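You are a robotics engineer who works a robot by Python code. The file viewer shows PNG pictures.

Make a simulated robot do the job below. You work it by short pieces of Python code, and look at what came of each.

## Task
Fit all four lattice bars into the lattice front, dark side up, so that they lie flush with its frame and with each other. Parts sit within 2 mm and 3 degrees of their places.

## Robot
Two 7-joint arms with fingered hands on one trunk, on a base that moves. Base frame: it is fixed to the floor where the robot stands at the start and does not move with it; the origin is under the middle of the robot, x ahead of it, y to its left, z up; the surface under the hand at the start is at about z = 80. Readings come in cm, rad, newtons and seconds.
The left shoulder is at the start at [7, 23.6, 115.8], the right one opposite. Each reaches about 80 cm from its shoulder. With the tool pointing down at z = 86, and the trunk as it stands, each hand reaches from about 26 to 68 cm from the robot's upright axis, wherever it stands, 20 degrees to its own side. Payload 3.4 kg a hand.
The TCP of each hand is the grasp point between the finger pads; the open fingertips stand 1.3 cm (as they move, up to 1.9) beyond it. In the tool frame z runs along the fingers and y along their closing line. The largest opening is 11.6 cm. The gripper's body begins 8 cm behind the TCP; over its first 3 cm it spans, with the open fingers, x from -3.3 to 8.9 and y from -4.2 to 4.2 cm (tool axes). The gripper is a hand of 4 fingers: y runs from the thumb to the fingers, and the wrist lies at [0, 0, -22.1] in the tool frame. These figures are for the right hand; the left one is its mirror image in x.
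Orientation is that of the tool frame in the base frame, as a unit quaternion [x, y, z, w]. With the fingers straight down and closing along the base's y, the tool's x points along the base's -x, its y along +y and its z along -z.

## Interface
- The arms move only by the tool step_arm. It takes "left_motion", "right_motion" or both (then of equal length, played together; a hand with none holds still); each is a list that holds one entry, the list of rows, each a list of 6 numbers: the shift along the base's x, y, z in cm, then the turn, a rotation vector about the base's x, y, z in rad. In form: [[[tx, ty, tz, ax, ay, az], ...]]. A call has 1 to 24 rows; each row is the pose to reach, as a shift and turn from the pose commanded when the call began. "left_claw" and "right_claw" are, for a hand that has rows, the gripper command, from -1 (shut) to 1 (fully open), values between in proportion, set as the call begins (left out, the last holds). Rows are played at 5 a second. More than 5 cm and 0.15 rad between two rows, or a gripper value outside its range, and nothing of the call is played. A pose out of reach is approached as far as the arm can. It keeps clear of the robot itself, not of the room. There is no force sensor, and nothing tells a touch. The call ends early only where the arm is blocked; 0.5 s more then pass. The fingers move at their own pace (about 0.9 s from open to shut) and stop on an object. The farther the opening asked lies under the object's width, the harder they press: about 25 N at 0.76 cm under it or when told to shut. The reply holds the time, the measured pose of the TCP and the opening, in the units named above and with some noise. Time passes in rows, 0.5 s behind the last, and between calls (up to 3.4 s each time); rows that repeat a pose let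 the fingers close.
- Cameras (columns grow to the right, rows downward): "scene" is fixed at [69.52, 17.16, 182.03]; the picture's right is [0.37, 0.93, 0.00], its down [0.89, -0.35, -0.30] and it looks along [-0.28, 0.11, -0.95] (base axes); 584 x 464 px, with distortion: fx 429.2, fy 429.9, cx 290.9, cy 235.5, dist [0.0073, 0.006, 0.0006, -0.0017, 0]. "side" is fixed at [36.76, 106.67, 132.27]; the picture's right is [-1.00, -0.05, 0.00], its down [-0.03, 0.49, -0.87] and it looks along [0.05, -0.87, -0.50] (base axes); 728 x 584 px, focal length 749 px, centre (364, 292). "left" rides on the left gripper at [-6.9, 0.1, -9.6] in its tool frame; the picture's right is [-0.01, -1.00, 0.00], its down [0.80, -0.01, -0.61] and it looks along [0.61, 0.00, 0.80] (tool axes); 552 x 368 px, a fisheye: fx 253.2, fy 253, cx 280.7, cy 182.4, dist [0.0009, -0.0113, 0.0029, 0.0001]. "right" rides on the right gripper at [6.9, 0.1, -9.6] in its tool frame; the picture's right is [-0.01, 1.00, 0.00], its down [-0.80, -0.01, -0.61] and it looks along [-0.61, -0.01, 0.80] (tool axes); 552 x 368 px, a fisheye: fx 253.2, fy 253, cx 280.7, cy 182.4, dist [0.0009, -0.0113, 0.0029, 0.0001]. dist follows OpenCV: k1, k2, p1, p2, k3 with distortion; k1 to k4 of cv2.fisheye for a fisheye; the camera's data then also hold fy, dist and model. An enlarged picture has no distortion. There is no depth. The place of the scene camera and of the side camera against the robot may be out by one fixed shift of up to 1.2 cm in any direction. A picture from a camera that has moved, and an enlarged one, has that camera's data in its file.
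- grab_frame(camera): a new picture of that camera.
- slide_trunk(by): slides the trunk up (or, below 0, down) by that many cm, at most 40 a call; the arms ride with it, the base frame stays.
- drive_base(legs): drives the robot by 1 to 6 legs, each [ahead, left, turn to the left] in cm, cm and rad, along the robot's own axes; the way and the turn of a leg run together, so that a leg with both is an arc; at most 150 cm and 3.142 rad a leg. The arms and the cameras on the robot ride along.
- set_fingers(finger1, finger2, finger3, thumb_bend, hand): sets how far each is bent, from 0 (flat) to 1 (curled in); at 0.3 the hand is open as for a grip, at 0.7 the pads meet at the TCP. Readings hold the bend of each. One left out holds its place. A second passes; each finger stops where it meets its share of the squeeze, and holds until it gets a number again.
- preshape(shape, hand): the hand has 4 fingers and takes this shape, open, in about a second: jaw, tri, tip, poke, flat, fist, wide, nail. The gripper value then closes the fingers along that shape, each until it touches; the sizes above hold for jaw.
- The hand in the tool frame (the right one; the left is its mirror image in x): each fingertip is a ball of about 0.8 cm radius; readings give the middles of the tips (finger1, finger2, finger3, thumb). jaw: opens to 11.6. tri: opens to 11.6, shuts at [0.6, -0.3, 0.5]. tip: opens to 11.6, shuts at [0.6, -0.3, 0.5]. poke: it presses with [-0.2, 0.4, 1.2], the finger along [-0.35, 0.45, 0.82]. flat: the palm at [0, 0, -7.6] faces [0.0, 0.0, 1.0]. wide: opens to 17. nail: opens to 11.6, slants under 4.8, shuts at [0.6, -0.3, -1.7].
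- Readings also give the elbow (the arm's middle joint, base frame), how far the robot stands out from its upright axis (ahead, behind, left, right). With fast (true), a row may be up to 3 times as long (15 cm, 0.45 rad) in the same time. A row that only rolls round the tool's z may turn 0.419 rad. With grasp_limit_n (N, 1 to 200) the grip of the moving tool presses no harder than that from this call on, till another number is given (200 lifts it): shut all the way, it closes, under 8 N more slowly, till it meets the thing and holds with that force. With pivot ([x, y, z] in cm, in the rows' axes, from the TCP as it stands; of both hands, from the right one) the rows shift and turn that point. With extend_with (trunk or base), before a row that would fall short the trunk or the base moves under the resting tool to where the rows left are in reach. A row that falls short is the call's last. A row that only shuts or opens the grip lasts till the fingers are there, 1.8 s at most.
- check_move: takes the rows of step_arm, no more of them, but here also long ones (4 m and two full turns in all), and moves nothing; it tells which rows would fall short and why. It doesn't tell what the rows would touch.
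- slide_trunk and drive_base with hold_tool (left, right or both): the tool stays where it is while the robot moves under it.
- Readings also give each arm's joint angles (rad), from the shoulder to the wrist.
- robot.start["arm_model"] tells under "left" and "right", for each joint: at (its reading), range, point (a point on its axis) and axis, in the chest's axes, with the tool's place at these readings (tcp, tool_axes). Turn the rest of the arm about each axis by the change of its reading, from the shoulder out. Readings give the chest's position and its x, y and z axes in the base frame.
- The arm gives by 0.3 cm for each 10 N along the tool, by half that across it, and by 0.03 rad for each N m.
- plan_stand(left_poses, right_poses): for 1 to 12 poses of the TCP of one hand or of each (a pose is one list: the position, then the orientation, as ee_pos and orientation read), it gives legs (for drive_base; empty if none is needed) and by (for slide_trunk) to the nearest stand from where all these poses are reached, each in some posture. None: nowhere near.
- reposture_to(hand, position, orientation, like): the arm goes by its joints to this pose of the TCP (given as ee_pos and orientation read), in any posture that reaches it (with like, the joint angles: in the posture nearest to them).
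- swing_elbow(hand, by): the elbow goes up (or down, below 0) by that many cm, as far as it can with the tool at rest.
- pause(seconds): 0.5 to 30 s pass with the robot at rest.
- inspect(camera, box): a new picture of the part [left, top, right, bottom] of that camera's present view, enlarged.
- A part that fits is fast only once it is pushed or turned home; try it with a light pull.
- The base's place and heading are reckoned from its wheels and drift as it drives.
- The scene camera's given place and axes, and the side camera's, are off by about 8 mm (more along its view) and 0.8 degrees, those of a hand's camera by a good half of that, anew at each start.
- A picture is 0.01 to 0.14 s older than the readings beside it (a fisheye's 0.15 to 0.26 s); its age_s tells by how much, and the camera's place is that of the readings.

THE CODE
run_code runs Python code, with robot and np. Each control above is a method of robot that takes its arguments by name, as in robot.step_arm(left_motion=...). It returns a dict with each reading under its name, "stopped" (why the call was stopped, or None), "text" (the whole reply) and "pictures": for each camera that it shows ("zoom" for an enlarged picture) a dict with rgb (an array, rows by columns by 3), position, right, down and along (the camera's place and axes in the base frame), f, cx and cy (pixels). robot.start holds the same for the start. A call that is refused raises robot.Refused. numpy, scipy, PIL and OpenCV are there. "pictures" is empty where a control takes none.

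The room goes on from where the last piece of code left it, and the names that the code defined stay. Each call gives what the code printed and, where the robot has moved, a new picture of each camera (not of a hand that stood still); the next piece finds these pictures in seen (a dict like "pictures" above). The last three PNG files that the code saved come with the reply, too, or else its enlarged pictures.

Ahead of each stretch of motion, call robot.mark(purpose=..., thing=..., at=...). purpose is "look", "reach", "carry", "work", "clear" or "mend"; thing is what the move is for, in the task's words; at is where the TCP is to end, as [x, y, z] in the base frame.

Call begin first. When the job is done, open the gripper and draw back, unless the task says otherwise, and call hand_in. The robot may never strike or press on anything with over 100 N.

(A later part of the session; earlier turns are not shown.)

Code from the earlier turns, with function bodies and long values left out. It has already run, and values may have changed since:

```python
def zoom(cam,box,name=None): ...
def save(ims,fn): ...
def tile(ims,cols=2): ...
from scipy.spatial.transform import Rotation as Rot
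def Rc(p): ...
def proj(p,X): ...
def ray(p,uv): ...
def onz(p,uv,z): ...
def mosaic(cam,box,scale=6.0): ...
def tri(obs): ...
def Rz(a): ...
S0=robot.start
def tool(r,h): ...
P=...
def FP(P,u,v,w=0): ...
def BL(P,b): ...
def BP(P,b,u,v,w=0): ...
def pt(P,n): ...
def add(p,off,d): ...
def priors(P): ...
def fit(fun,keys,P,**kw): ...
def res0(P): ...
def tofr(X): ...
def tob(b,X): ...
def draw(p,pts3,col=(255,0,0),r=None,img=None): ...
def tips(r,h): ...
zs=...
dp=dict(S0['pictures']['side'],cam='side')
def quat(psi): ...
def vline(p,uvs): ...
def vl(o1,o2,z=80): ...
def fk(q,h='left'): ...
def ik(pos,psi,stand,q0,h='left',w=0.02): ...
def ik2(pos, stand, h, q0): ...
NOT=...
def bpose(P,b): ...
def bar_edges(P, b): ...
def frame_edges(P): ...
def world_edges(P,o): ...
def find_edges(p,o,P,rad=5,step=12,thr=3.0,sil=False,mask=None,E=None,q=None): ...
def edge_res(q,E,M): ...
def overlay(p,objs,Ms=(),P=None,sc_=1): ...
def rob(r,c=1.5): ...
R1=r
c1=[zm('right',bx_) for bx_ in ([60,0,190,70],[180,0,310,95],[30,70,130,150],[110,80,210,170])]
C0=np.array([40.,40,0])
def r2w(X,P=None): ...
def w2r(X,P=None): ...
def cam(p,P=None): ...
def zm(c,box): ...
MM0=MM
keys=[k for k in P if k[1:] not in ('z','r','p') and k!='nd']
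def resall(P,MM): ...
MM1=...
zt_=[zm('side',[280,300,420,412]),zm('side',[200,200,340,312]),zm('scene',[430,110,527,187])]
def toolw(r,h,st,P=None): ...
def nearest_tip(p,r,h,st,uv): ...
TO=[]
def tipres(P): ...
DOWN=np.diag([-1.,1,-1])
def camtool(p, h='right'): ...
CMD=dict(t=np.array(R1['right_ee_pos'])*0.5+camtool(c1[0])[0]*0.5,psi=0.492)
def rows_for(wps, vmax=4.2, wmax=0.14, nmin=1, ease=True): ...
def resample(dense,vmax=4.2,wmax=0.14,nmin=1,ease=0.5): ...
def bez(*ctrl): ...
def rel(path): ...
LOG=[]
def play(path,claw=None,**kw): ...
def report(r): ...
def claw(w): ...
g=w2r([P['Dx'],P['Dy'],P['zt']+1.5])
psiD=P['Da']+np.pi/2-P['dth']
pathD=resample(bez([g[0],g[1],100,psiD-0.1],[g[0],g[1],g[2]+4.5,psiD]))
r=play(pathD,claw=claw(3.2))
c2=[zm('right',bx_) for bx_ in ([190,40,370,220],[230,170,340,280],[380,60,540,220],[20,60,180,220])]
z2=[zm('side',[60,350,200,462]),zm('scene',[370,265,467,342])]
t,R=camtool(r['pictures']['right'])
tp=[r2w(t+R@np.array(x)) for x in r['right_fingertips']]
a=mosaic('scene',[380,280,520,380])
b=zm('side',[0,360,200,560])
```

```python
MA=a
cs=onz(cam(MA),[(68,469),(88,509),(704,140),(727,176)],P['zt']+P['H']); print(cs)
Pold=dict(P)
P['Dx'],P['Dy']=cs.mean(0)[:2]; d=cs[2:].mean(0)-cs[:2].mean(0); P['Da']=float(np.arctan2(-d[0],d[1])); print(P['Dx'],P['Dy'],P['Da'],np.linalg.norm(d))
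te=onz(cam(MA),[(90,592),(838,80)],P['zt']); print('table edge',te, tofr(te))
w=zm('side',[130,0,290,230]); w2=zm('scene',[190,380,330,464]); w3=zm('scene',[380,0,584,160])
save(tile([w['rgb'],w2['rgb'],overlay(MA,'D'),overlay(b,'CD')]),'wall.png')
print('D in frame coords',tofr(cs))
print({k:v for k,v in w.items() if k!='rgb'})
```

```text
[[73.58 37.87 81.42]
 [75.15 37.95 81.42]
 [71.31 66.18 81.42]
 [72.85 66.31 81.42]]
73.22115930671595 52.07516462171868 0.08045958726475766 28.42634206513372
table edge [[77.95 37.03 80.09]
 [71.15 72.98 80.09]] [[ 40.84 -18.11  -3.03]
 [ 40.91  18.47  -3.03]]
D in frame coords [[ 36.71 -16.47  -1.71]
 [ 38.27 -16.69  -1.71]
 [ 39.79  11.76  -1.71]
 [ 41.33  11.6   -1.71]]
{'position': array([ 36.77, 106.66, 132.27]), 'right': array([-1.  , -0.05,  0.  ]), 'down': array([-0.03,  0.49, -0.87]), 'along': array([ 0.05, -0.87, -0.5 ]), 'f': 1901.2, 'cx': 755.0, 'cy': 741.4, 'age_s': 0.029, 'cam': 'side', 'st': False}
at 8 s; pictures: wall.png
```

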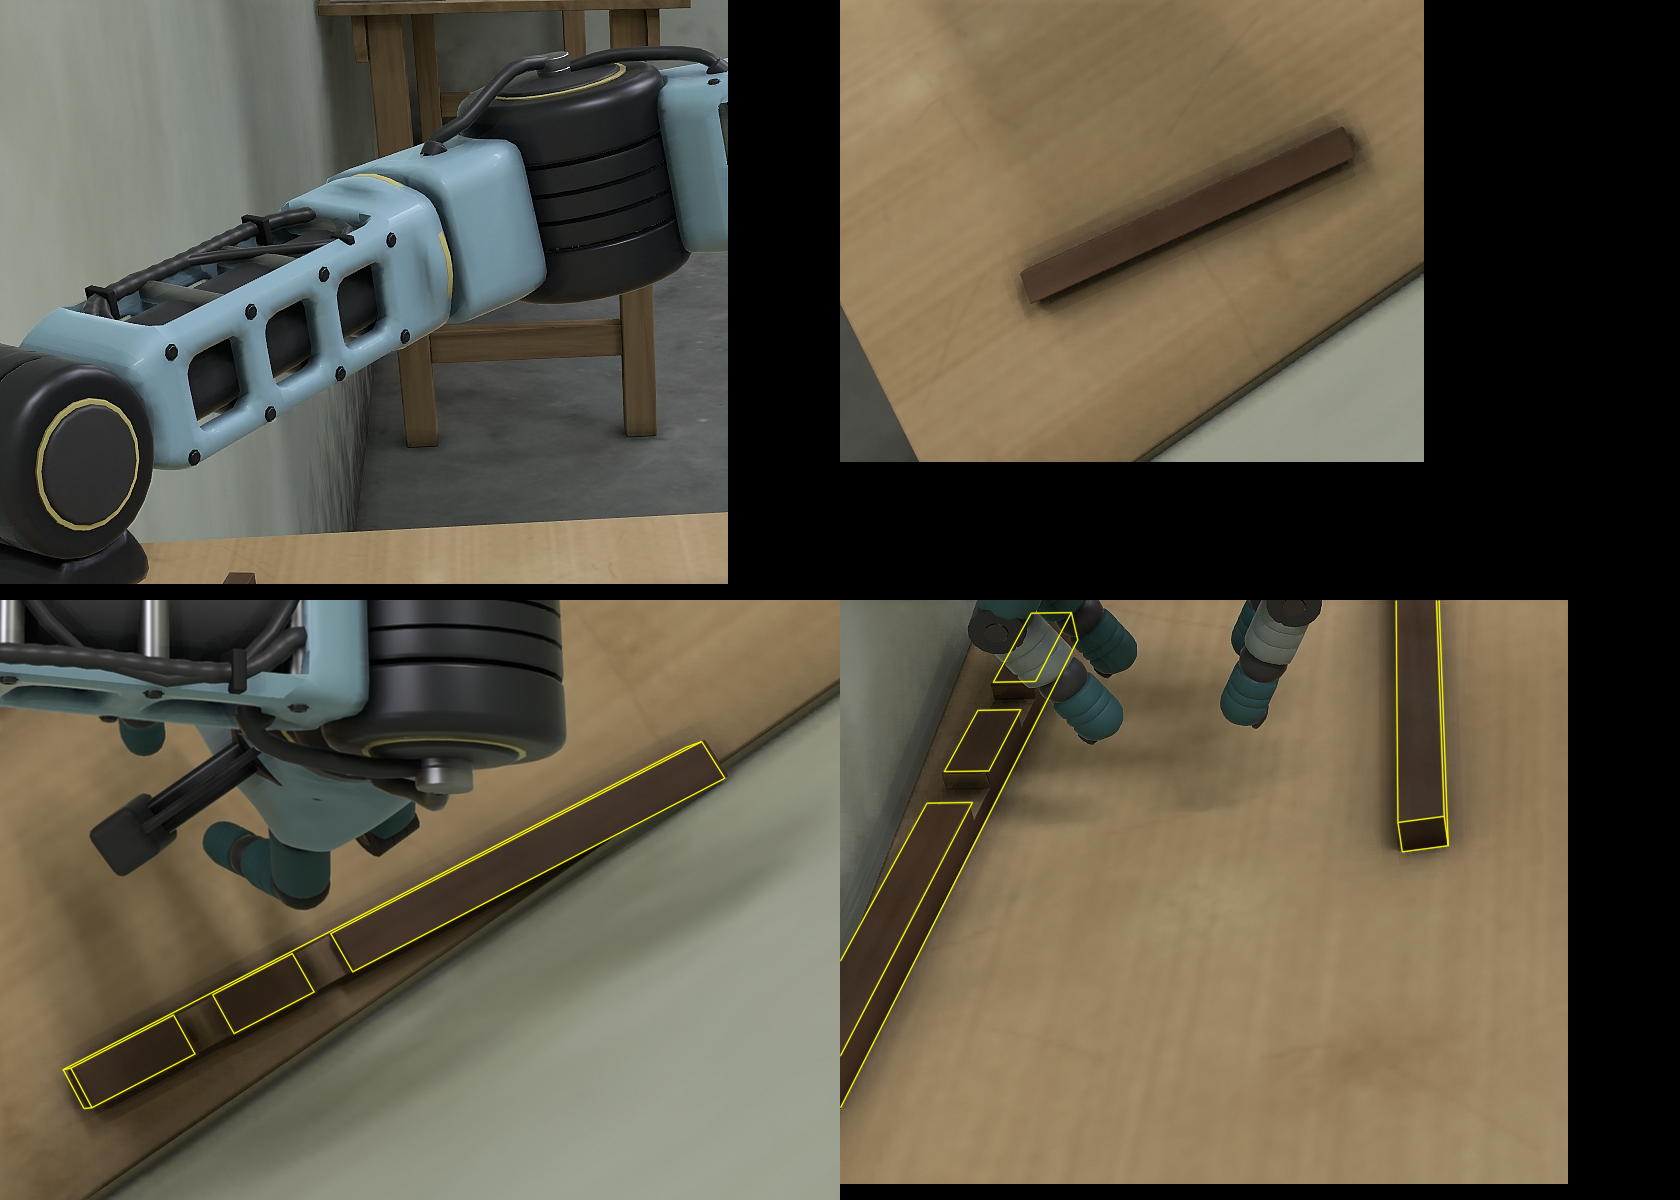

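```python
wl=onz(cam(w),[(372,380),(364,455),(355,530)],0); print('wall',wl,tofr(wl))
wl=onz(cam(dp),[(208,200),(222,100)],0); print('wall',wl,tofr(wl))
lp1=dict(seen['left'],cam='left',st=True) if 'left' in seen else None
print(seen.keys())
e1=zm('right',[90,0,200,120]); e2=zm('right',[90,130,200,240]); e3=zm('right',[400,200,520,320]); e4=zm('right',[350,0,470,150])
save(tile([overlay(p,'FCD') for p in (e1,e2,e3,e4)]),'c2.png')
t,R=camtool(c2[0]); tp=[r2w(t+R@np.array(x)) for x in r['right_fingertips']]
save(tile([draw(p,tp,r=0.8,img=p['rgb'].copy()) for p in z2+c2[:1]]),'tips.png')
```

```text
wall [[ 136.61 -265.68    0.  ]
 [ 128.51 -224.2     0.  ]
 [ 121.96 -189.73    0.  ]] [[  41.66 -326.46  -83.12]
 [  41.49 -284.2   -83.12]
 [  41.52 -249.1   -83.12]]
wall [[ 123.55 -199.31    0.  ]
 [ 152.46 -358.5     0.  ]] [[  41.29 -258.81  -83.12]
 [  39.81 -420.6   -83.12]]
dict_keys(['scene', 'right', 'left', 'side'])
at 8 s; pictures: c2.png, tips.png
```

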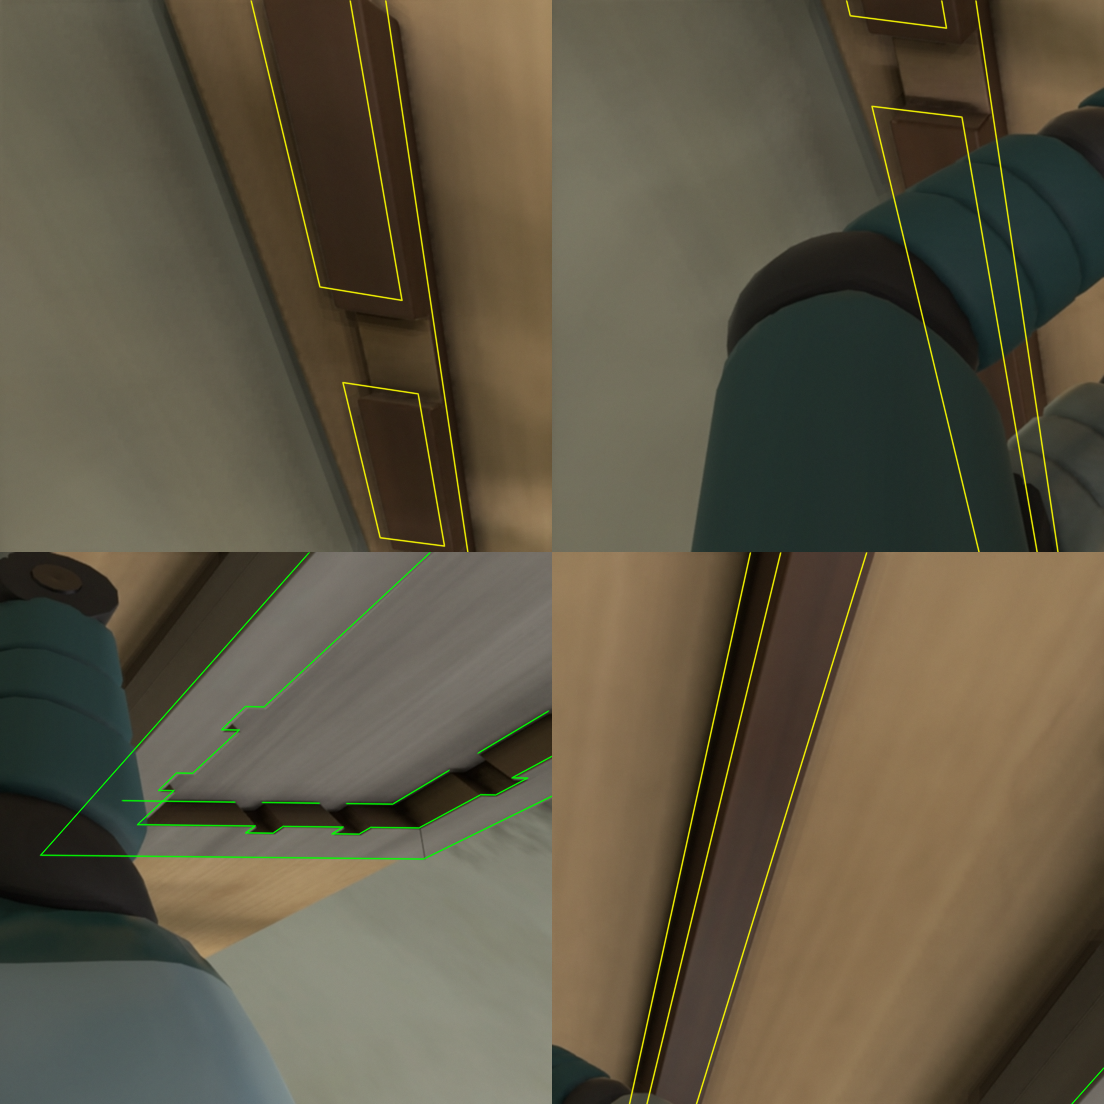

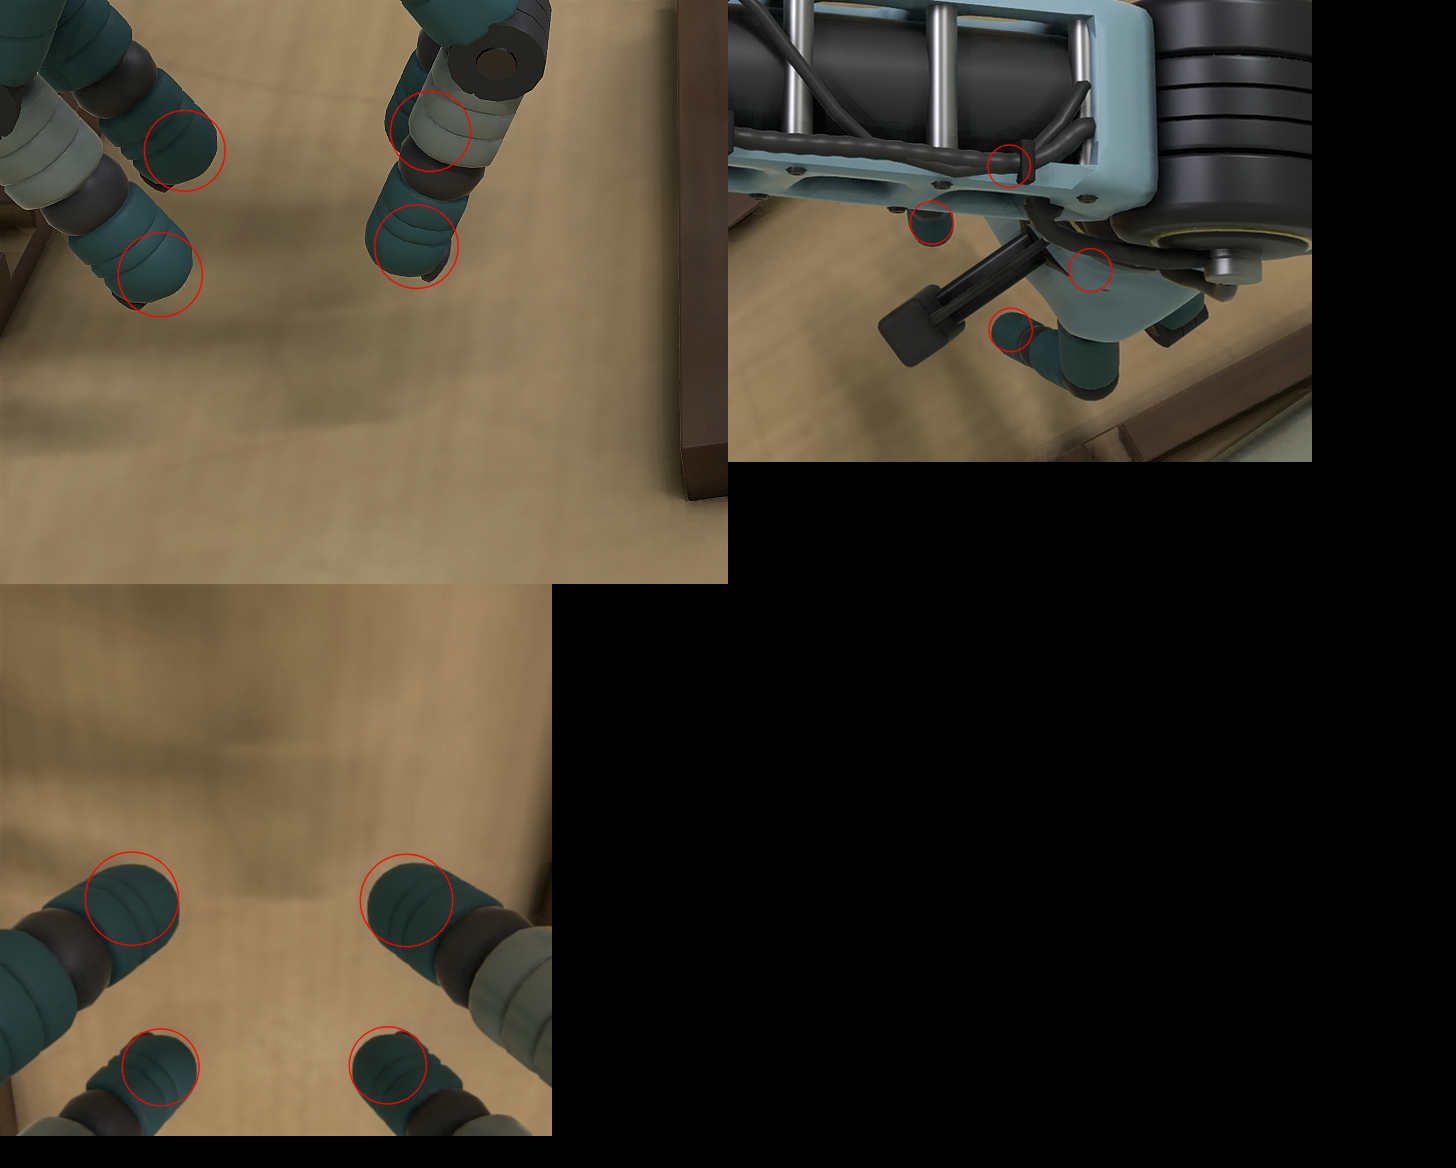

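```python
def fit_bar(bn,pics,keys=None,rads=(6,3),verbose=True,prior=None,sil=False):
    keys=keys or [bn+k for k in 'xya']
    for rad in rads:
        Ms=[(p,find_edges(p,bn,P,rad=rad,sil=sil,mask=p.get('mask'))) for p in pics]; Ms=[(p,M,cam(p)) for p,M in Ms if len(M)]
        def f(Q):
            E=world_edges(Q,bn); return np.concatenate([rob(edge_res(q,E,M)/0.7) for p,M,q in Ms]+([prior(Q)] if prior else []))
        s,sg=fit(f,keys,P)
    if verbose: print(bn,{k:(round(P[k],4),round(float(sg[k]),4)) for k in keys},[(p['cam'],len(M),round(float(np.median(np.abs(edge_res(q,world_edges(P,bn),M)))),2)) for p,M,q in Ms])
    return Ms
fit_bar('D',[MA,b])
print(tofr([BP(P,'D',P['W']/2,-P['LL']/2+s_) for s_ in (0,2.6,6.4,P['LL'])]))
vD=tofr(BP(P,'D',0,-P['LL']/2+4.5))[0,1]
def FW(u,v,z): X=FP(P,u,v); X[2]=z; return w2r(X)
gk=FW(40.0-6.6,vD,P['zt']+1.3+0.3); psiK=P['fa']+np.pi/2-P['dth']; print(gk,psiK,vD)
robot.mark(purpose='mend',thing='long lattice bar with two top notches, now lying by the wall',at=[float(x) for x in gk])
path=resample(bez([gk[0],gk[1],86,psiK],[gk[0],gk[1],gk[2]+2.2,psiK]),vmax=1.8)
r=play(path,claw=1.0); R3=r
z3=[zm('side',[0,370,121,467]),zm('scene',[385,295,482,372]),zm('right',[90,60,200,240])]
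tp=r2w([CMD['t']+Rz(CMD['psi'])@DOWN@np.array(x) for x in r['right_fingertips']])
save(tile([draw(p,tp,r=0.8,img=overlay(p,'D')) for p in z3]),'tips.png')
print(tofr(tp))
```

```text
D {'Dx': (73.2464, 0.0022), 'Dy': (52.2118, 0.0067), 'Da': (0.0855, 0.0003)} [('scene', 123, 0.39), ('side', 100, 0.21)]
[[ 38.4  -16.41  -1.71]
 [ 38.67 -13.83  -1.71]
 [ 39.06 -10.05  -1.71]
 [ 41.31  11.61  -1.71]]
[69.65 40.86 81.69] 1.7460338443164696 -11.856414714467228
cmd [69.65 40.86 83.89] 1.746 | read-cmd [-0.09 -0.08 -0.03] [-0.003, -0.0, 0.002] open 11.56
   joints [1.332, 0.641, -1.475, 1.077, 1.422, -1.436, -2.388] elbow [48.94, 18.25, 110.58] chest [5.16, 37.52, 115.84] tips [[1.86, 6.62, 0.51], [-1.93, 6.56, 0.47], [-1.93, -6.61, 0.48], [1.87, -6.61, 0.51]]
[[ 26.78 -13.72   0.26]
 [ 26.84  -9.93   0.3 ]
 [ 40.01  -9.93   0.29]
 [ 40.01 -13.73   0.26]]
at 9 s; pictures: scene, right, side, tips.png
```

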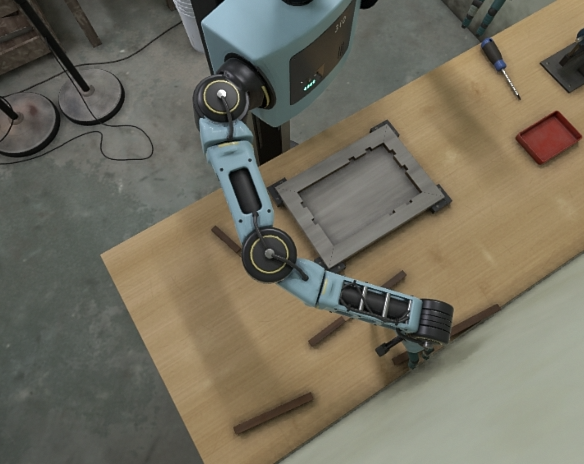

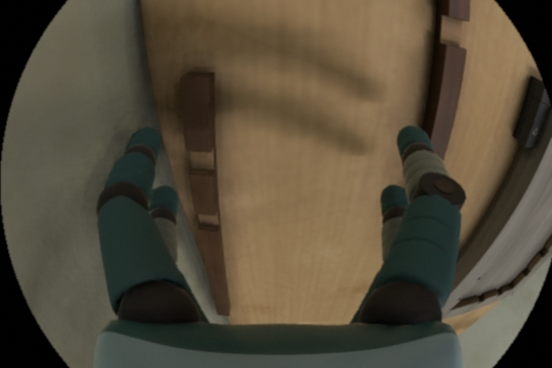

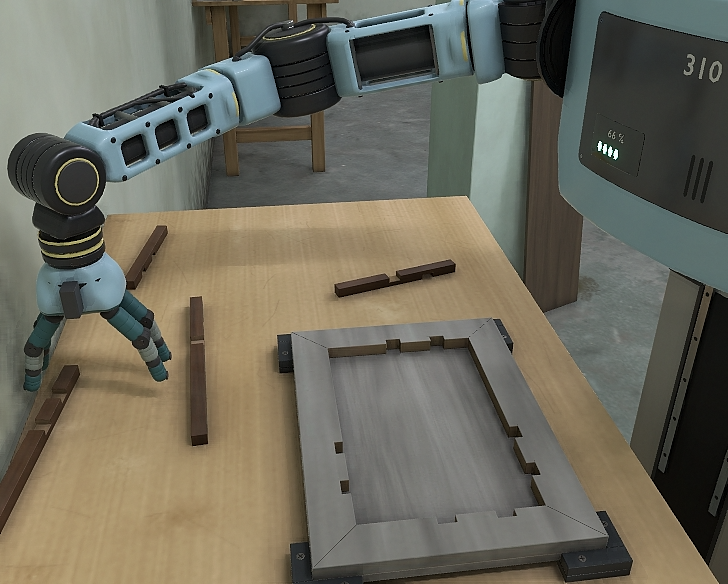

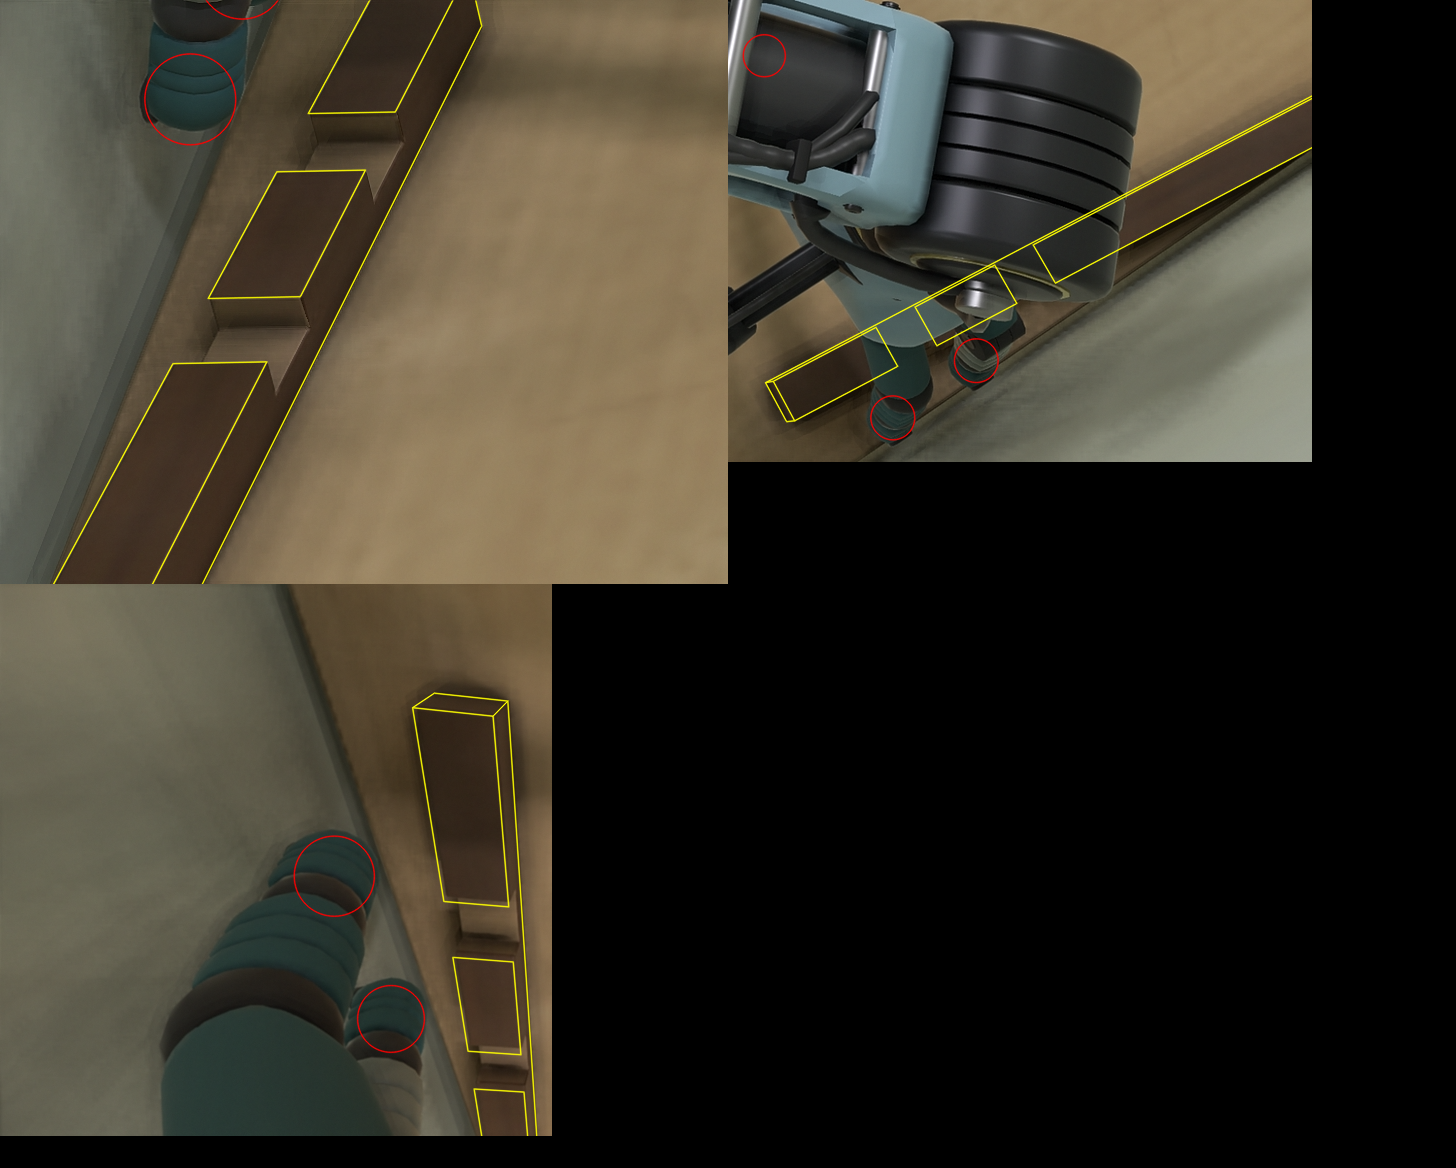

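```python
gk=FW(33.35,vD,P['zt']+1.3+0.2)
r=play(resample(bez([*gk,psiK]),vmax=1.0)); R4=r
z4=[zm('side',[0,350,121,447]),zm('side',[110,340,231,437]),zm('scene',[385,295,482,372]),zm('right',[90,60,220,240])]
tp=r2w([CMD['t']+Rz(CMD['psi'])@DOWN@np.array(x) for x in r['right_fingertips']])
save(tile([draw(p,tp,r=0.8,img=overlay(p,'DC')) for p in z4]),'tips.png')
```

```text
cmd [69.6  40.85 81.59] 1.746 | read-cmd [-0.06 -0.06  0.13] [-0.003, -0.0, 0.002] open 11.56
   joints [1.293, 0.62, -1.478, 1.038, 1.408, -1.396, -2.4] elbow [48.94, 18.73, 109.9] chest [5.15, 37.52, 115.84] tips [[1.86, 6.62, 0.51], [-1.93, 6.56, 0.47], [-1.93, -6.61, 0.48], [1.87, -6.61, 0.51]]
at 11 s; pictures: scene, right, side, tips.png
```

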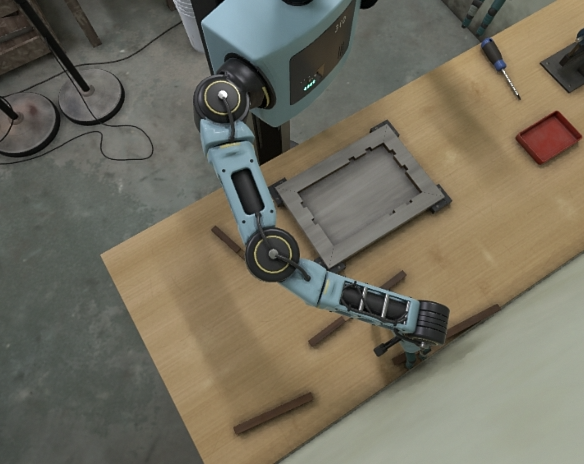

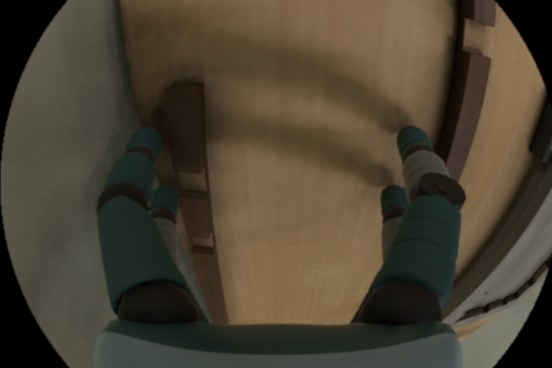

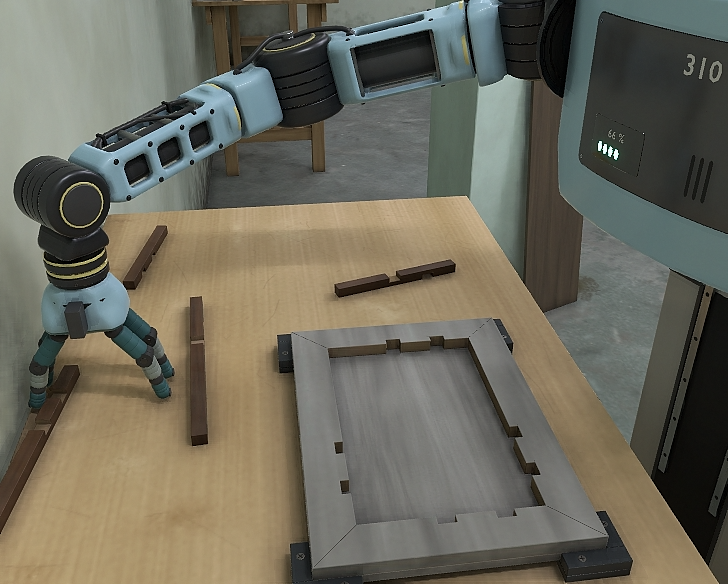

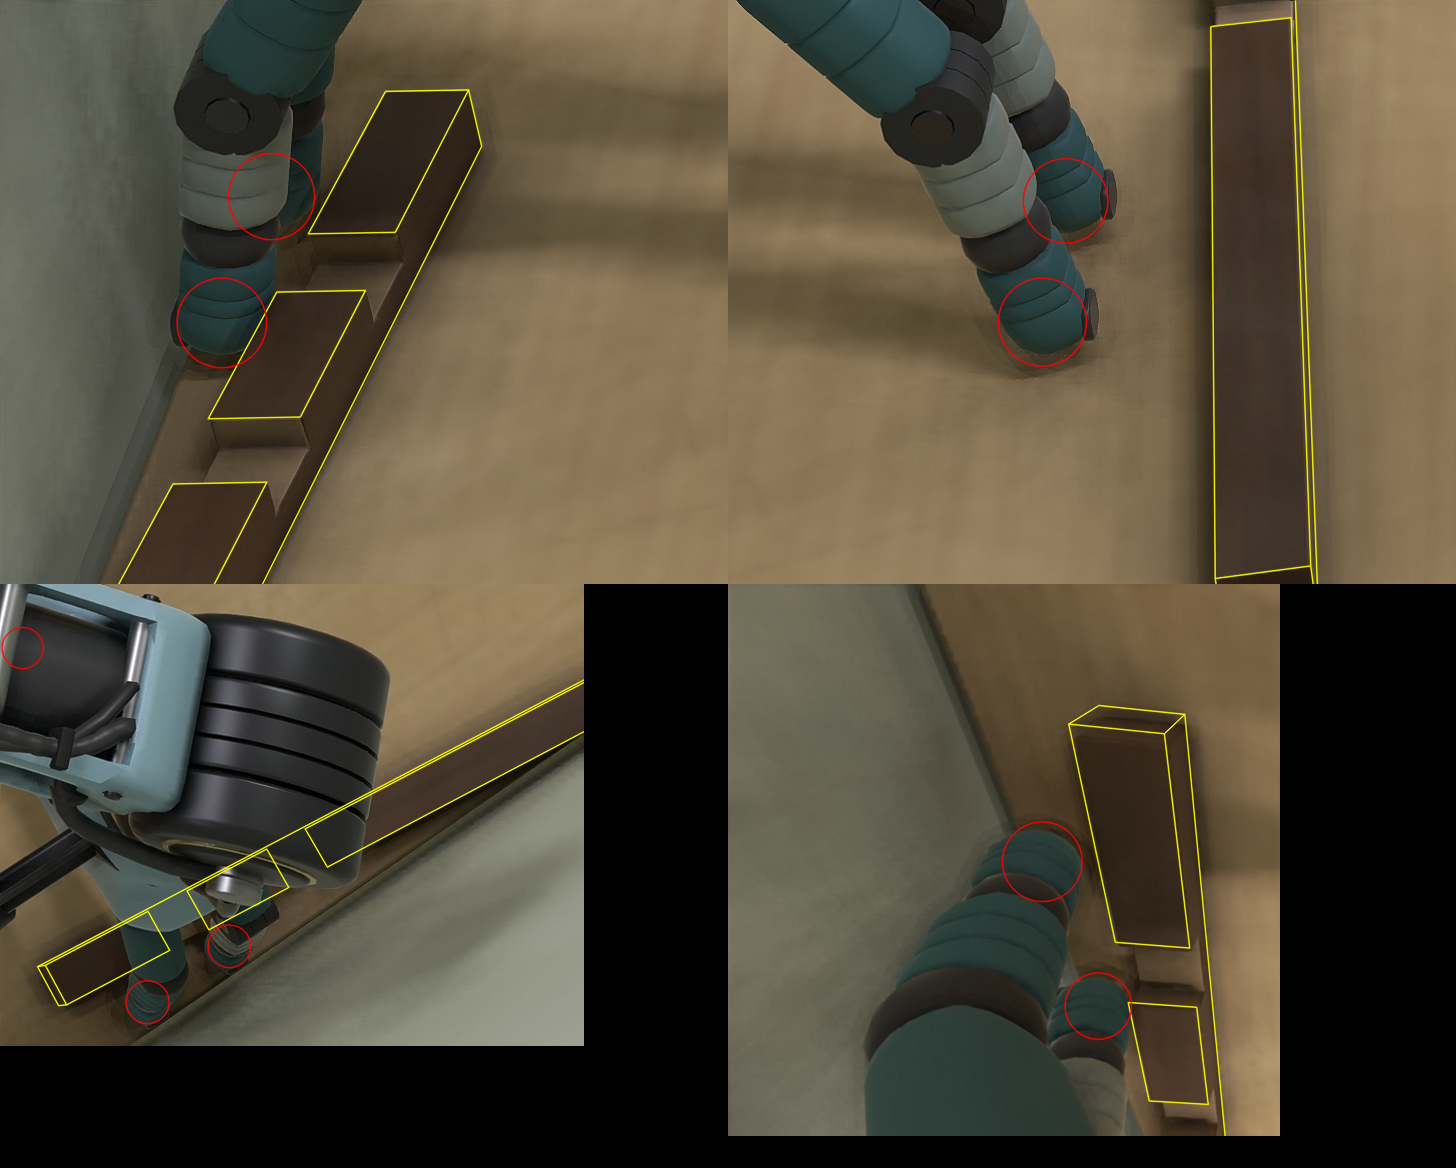

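```python
robot.mark(purpose='mend',thing='long lattice bar with two top notches: draw it away from the wall',at=[float(x) for x in gk])
r=play(np.array([np.r_[CMD['t'],CMD['psi']]]),claw=-1.0,grasp_limit_n=7); R5=r
print(r['time'],r['right_bend'])
```

```text
cmd [69.6  40.85 81.59] 1.746 | read-cmd [-0.08 -0.06  0.14] [-0.003, -0.0, 0.002] open 0.88
   joints [1.293, 0.62, -1.478, 1.04, 1.408, -1.396, -2.4] elbow [48.94, 18.73, 109.9] chest [5.13, 37.51, 115.84] tips [[1.91, 2.14, 0.58], [-1.87, 0.84, 0.46], [-1.92, -1.65, 0.55], [1.81, -0.86, 0.38]]
15.2 [0.61, 0.69, 0.64, 0.69]
at 15 s; pictures: scene, right, side
```

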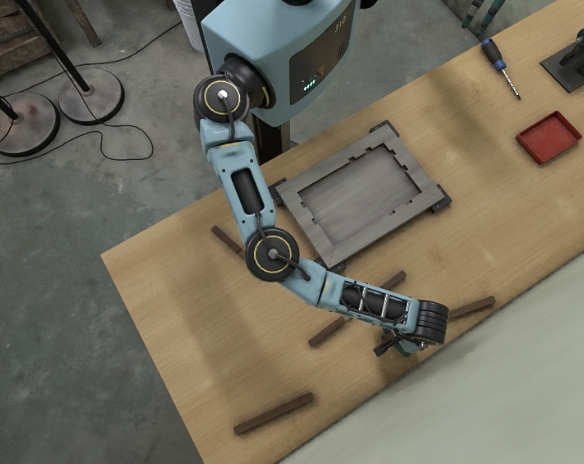

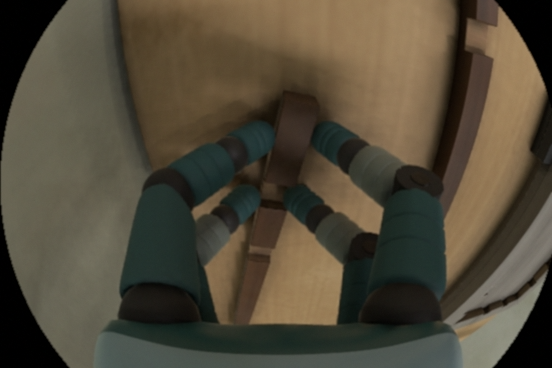

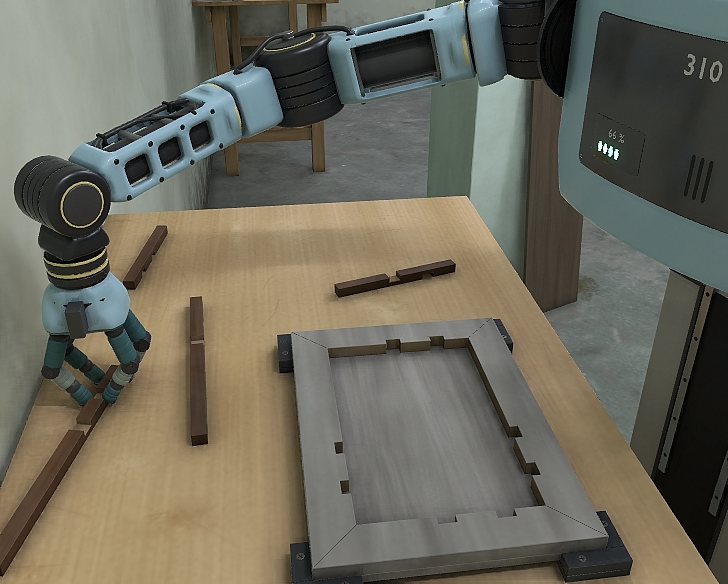

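```python
MA=mosaic('scene',[380,280,520,380]); b=mosaic('side',[0,350,160,584],scale=4.0); h1=zm('right',[215,80,345,210]); h2=zm('right',[200,195,330,325])
e=onz(cam(MA),[((493-380)*6,(300-280)*6)],P['zt']+P['H'])[0]; f_=onz(cam(dict(seen['right'],cam='right',st=True)),[(302,96)],P['zt']+P['H'])[0]
d=e-f_; P['Dx'],P['Dy']=((e+f_)/2)[:2]; P['Da']=float(np.arctan2(-d[0],d[1])); print(P['Dx'],P['Dy'],P['Da'],np.linalg.norm(d))
Ms=fit_bar('D',[MA,b,h1,h2],rads=(12,6,3))
save(tile([overlay(p,'D',[M]) for p,M,_ in Ms]),'d.png')
print(tofr([BP(P,'D',0,s_) for s_ in (-14.1,0,14.1)]))
```

```text
69.71566280207139 51.74530910629066 -0.03889312782685279 27.773497947928597
D {'Dx': (69.522, 0.0013), 'Dy': (51.8511, 0.0031), 'Da': (-0.0317, 0.0001)} [('scene', 82, 1.33), ('side', 194, 1.39), ('right', 95, 0.91), ('right', 88, 1.41)]
[[ 32.27 -15.73  -1.71]
 [ 35.35  -1.98  -1.71]
 [ 38.43  11.78  -1.71]]
at 15 s; pictures: d.png
```

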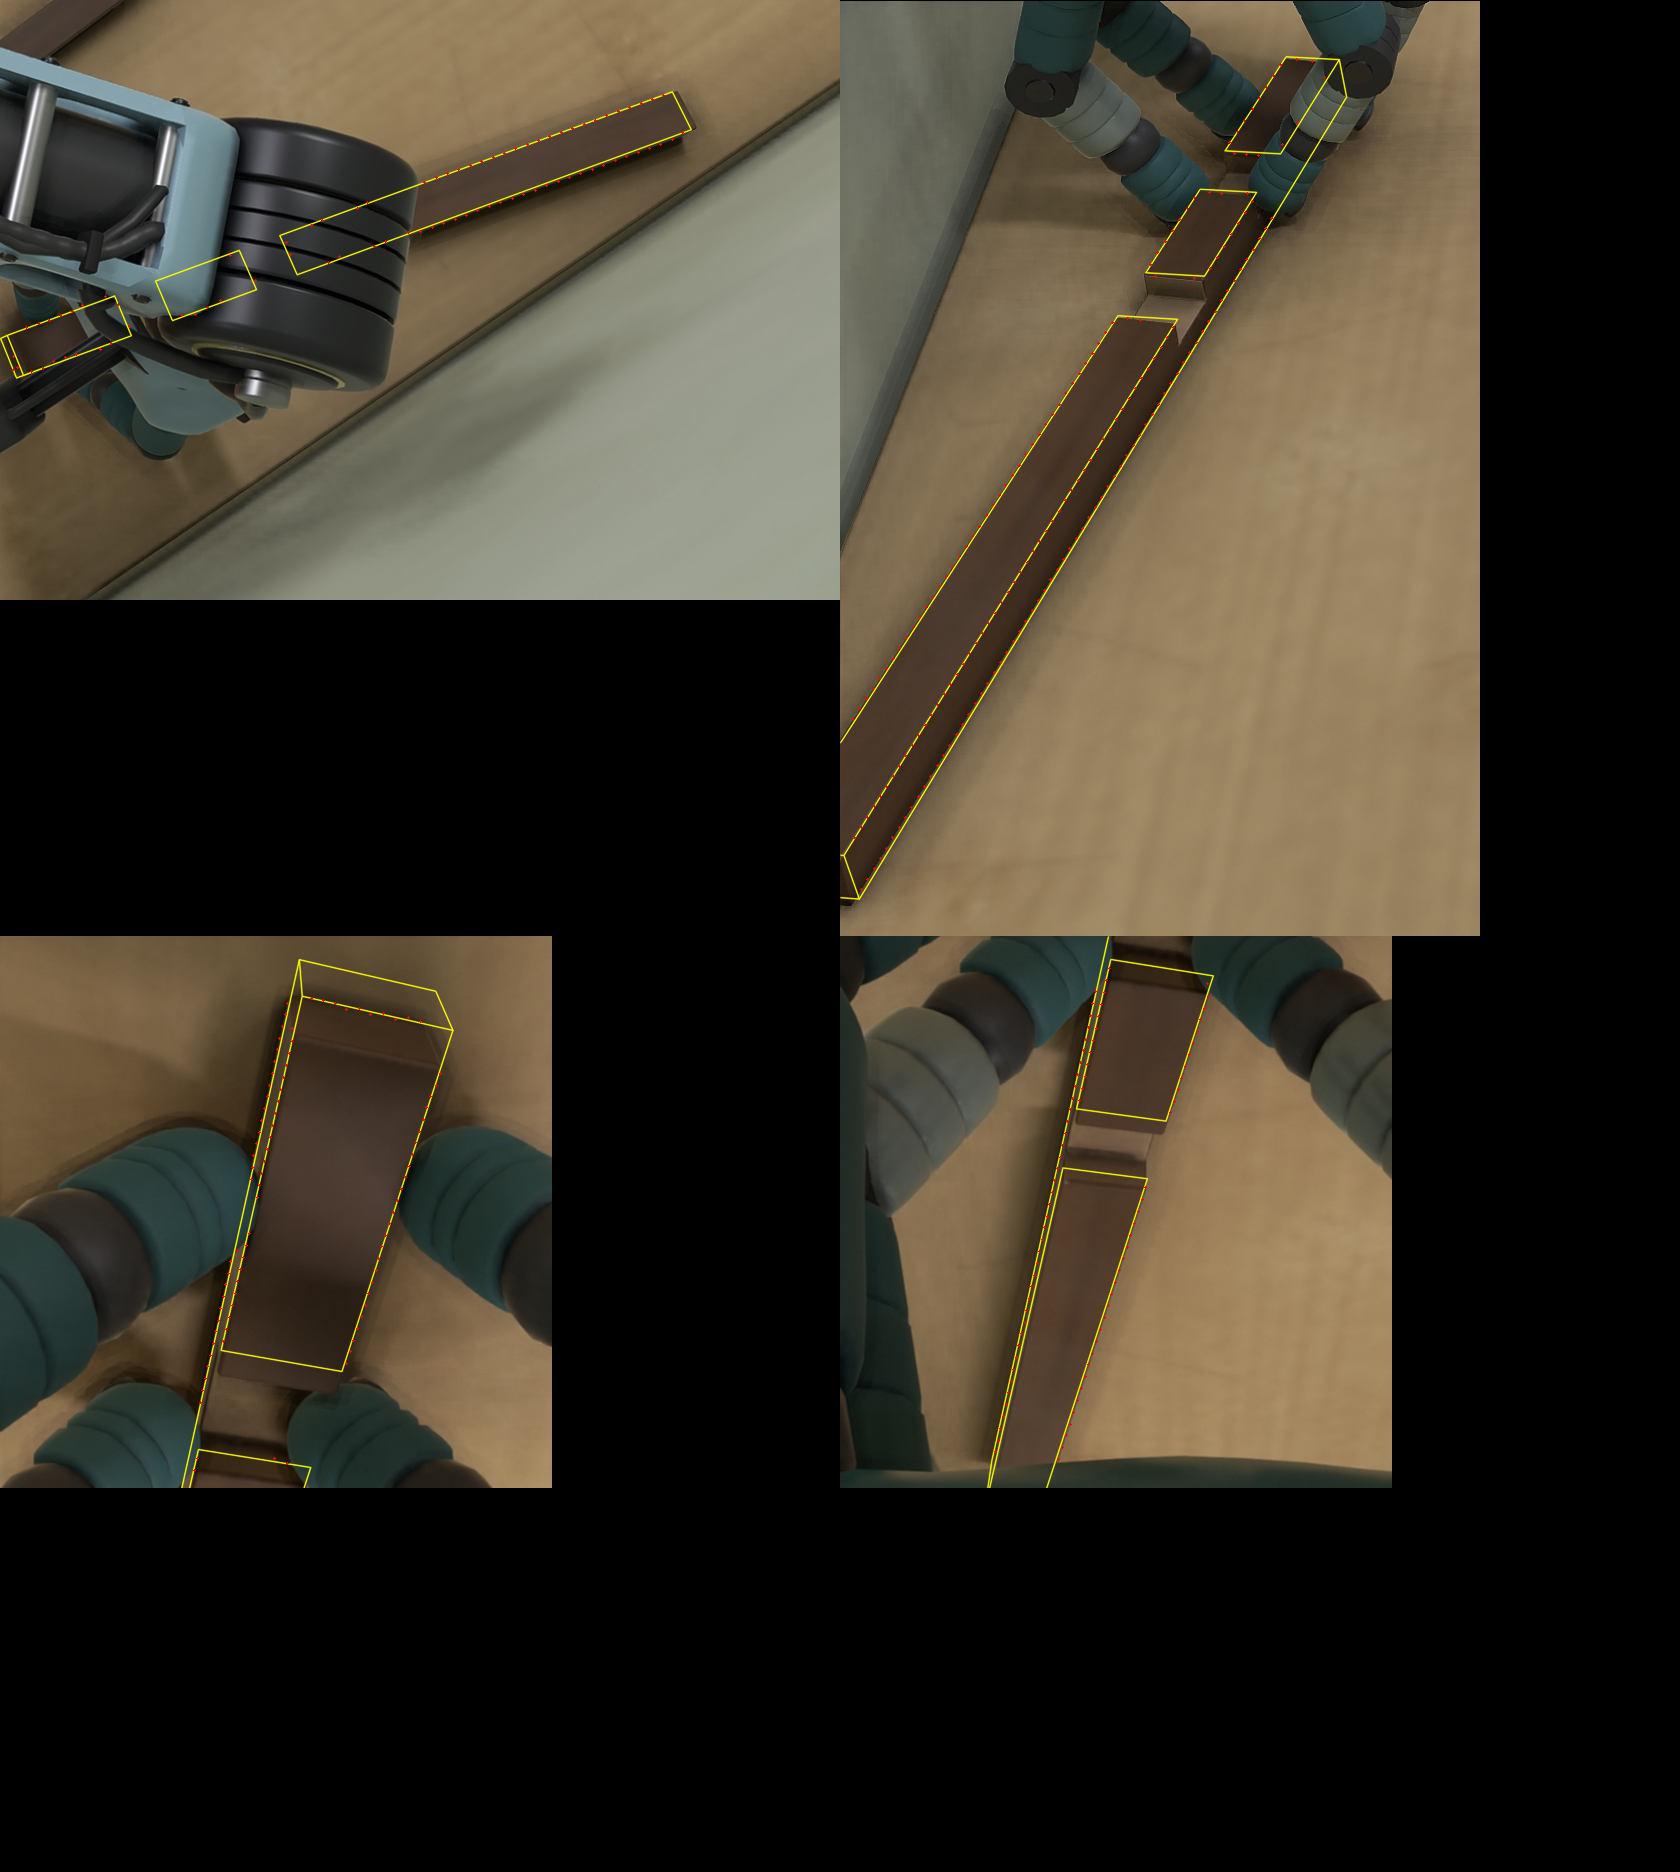

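```python
def BL(P,b): return P['LS'] if b[0] in 'AB' else P['LL']
def clone(name,src,vals=None):
    NOT[name]=NOT[src]
    for k in 'xyazrp': P[name+k]=(vals or P)[src+k]
clone('E','D',Pold); clone('G','D',dict(P,Dx=73.2464,Dy=52.2118,Da=0.0855))
P['Dx']+=0.005;P['Dy']+=0.15
def nos(p,o):  # side pictures and scene pictures of the present bar
    return find_edges(p,o,P,rad=3)
Ms=fit_bar('D',[MA,b],rads=(3,2))
P['dz']=0.
def r2w(X,P=None):
    P=P or globals()['P']; return (np.array(X,float)-C0)@Rz(P['dth']).T+C0+[P['dx'],P['dy'],P['dz']]
def w2r(X,P=None):
    P=P or globals()['P']; return (np.array(X,float)-C0-[P['dx'],P['dy'],P['dz']])@Rz(P['dth'])+C0
def cam(p,P=None):
    P=P or globals()['P']
    c=p['cam']; d=np.array([P[f'{c}{i}'] for i in range(6)]); R=Rc(p); pos=np.array(p['position'],float)
    if p.get('st'): pos=r2w(pos,P); R=R@Rz(P['dth']).T
    if 'sid' in p: d=d+[P.get(f"n{p['sid']}_{i}",0.) for i in range(6)]
    q=dict(p); q['position']=pos+d[:3]@R
    q['right'],q['down'],q['along']=Rot.from_rotvec(d[3:]).as_matrix().T@R
    return q
ST={1:[(c1[0],'FC'),(c1[1],'F'),(c1[2],'FCEA'),(c1[3],'CE')],2:[(c2[2],'CF'),(c2[3],'G'),(e1,'G'),(e3,'F'),(e4,'C')],3:[(z3[2],'G')],4:[(z4[3],'G')],5:[(h1,'D'),(h2,'D'),(zm('right',[420,0,520,130]),'C'),(zm('right',[440,180,545,340]),'F')]}
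for k,v in ST.items():
    for p,_ in v: p['sid']=k
    for i in range(6): P[f'n{k}_{i}']=0.
# first guess for the close views from the bar's end corners
OB2=[(h1,'D+-',(297,103)),(h1,'D--',(443,133)),(z4[3],'G+-',(346,150)),(z4[3],'G--',(440,159))]
for sid in (4,5):
    s,sg=fit(lambda Q:np.r_[np.concatenate([proj(cam(p,Q),pt(Q,n))[0]-uv for p,n,uv in OB2 if p['sid']==sid]),[Q[f'n{sid}_{i}']/0.05 for i in range(3)]],[f'n{sid}_{i}' for i in range(3)],P); print(sid,s.x)
s=None
for i in range(3): P[f'n2_{i}']=0.
P['n2_0']=-0.15;P['n2_1']=-0.2
nk=[f'n{k}_{i}' for k in ST for i in range(6)]
# fingertip balls seen by the fixed cameras: (picture, commanded pose, pixel, tip)
TO2=[(z3[0],LOG[1],(191,86)),(z4[0],LOG[2],(221,310)),(z4[1],LOG[2],(316,309)),(z4[1],LOG[2],(341,189)),(z2[0],LOG[0],(152,263)),(z2[0],LOG[0],(406,237)),(z2[1],LOG[0],(204,226)),(z2[1],LOG[0],(283,333)),(z3[1],LOG[1],(163,420))]
def tipw(L,Q): 
    t,R=tool(L[1],'right'); t=(t+L[0][:3])/2
    return r2w([t+R@np.array(x) for x in L[1]['right_fingertips']],Q)
TI=[int(np.argmin(np.linalg.norm(proj(cam(p),tipw(L,P))-uv,axis=1))) for p,L,uv in TO2]
def tipres2(Q):
    o=[]
    for (p,L,uv),i in zip(TO2,TI):
        q=cam(p,Q); X=tipw(L,Q)[i]; o.append((proj(q,X)[0]-uv)*((X-q['position'])@q['along'])/q['f'])
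    return np.array(o)
print(tipres2(P).T)
for rad in (10,5,3):
    MH=[(p,o,find_edges(p,o,P,rad=rad),2.0) for v in ST.values() for p,os_ in v for o in os_]; MH=[m for m in MH if len(m[2])]
    EE={o:world_edges(P,o) for o in set(m[1] for m in MH)}
    def f(Q):
        return np.concatenate([rob(edge_res(cam(p,Q),EE[o],M)/s_) for p,o,M,s_ in MH]+[[Q[k]/(0.07 if int(k[-1])<3 else 0.002) for k in nk],[Q[f'right{i}']/(0.3 if i<3 else 0.007) for i in range(6)],tipres2(Q).ravel()/0.1,[Q['dz']/0.2]])
    s,sg=fit(f,['dx','dy','dz','dth']+[f'right{i}' for i in range(6)]+nk,P)
print({k:(round(P[k],4),round(float(sg[k]),3)) for k in ['dx','dy','dz','dth']+[f'right{i}' for i in range(6)]})
print(np.round(np.array([P[k] for k in nk]).reshape(-1,6)*[1,1,1,100,100,100],2)); print(tipres2(P).T)
save(tile([overlay(p,os_) for v in list(ST.values())[1:] for p,os_ in v],4),'d.png')
```

```text
D {'Dx': (69.5634, 0.002), 'Dy': (52.0092, 0.0075), 'Da': (-0.0341, 0.0003)} [('scene', 47, 1.6), ('side', 168, 0.35)]
4 [-0.04 -0.13 -0.08]
5 [ 0.01 -0.22 -0.11]
[[ 0.05  0.04 -0.   -0.05 -0.02  0.03  0.09  0.1   0.  ]
 [ 0.23  0.16  0.16  0.13  0.02 -0.02 -0.07 -0.05 -0.13]]
{'dx': (-0.1495, 0.039), 'dy': (0.5328, 0.085), 'dz': (0.0766, 0.051), 'dth': (0.0105, 0.002), 'right0': (-0.0232, 0.057), 'right1': (-0.035, 0.061), 'right2': (-0.321, 0.051), 'right3': (-0.0034, 0.001), 'right4': (0.0102, 0.002), 'right5': (-0.004, 0.002)}
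[[ 0.07 -0.05  0.04  0.13  0.05 -0.08]
 [-0.17 -0.01 -0.04  0.11 -0.13  0.01]
 [ 0.02  0.16  0.01 -0.28  0.04 -0.1 ]
 [ 0.02  0.01 -0.09  0.06  0.21 -0.23]
 [ 0.06 -0.11  0.07 -0.05 -0.09  0.37]]
[[ 0.03  0.02 -0.03 -0.06 -0.06 -0.01  0.07  0.07 -0.06]
 [ 0.11  0.04  0.06  0.04 -0.09 -0.12 -0.02  0.01 -0.06]]
at 15 s; pictures: none, as the robot has not moved
```

```python
gk2=FW(31.8,vD-2.0,0); gk2[2]=CMD['t'][2]
robot.mark(purpose='mend',thing='long lattice bar with two top notches: draw it away from the wall',at=[float(x) for x in gk2])
before=np.r_[CMD['t'],CMD['psi']]
r=play(resample(bez([*gk2,psiK+0.24]),vmax=1.0,wmax=0.07))
def carry_model(bn,before,after):
    a=r2w(before[:3]); b_=r2w(after[:3]); dpsi=after[3]-before[3]
    c=b_+Rz(dpsi)@(np.array([P[bn+'x'],P[bn+'y'],P['zt']+P['H']+P[bn+'z']])-a)
    P[bn+'x'],P[bn+'y'],P[bn+'z']=c[0],c[1],c[2]-P['zt']-P['H']; P[bn+'a']+=dpsi
carry_model('D',before,np.r_[CMD['t'],CMD['psi']])
def box_of(cam_,pts,m=8):
    p=dict(S0['pictures'][cam_],cam=cam_); u=proj(cam(p),pts); H_,W_=p['rgb'].shape[:2]
    return [max(0,int(u[:,0].min()-m)),max(0,int(u[:,1].min()-m)),min(W_,int(u[:,0].max()+m)),min(H_,int(u[:,1].max()+m))]
def bar_pics(bn,m=12,sside=4.0):
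    pts=world_edges(P,bn)[:,:2].reshape(-1,3)
    return [mosaic('scene',box_of('scene',pts,m)),mosaic('side',box_of('side',pts,m+6),scale=sside)]
pics=bar_pics('D'); print([p['rgb'].shape for p in pics])
save(tile([overlay(p,'D') for p in pics]),'d.png')
```

```text
cmd [68.4  38.68 81.59] 1.986 | read-cmd [-0.06  0.02  0.06] [0.002, -0.001, -0.002] open 0.86
   joints [1.276, 0.731, -1.477, 1.192, 1.405, -1.389, -2.599] elbow [48.52, 15.75, 109.6] chest [5.11, 37.52, 115.84] tips [[1.93, 1.92, 0.39], [-1.9, 0.62, 0.21], [-1.99, -1.31, 0.4], [1.81, -0.73, 0.33]]
[(576, 750, 3), (944, 376, 3)]
at 17 s; pictures: scene, right, side, d.png
```

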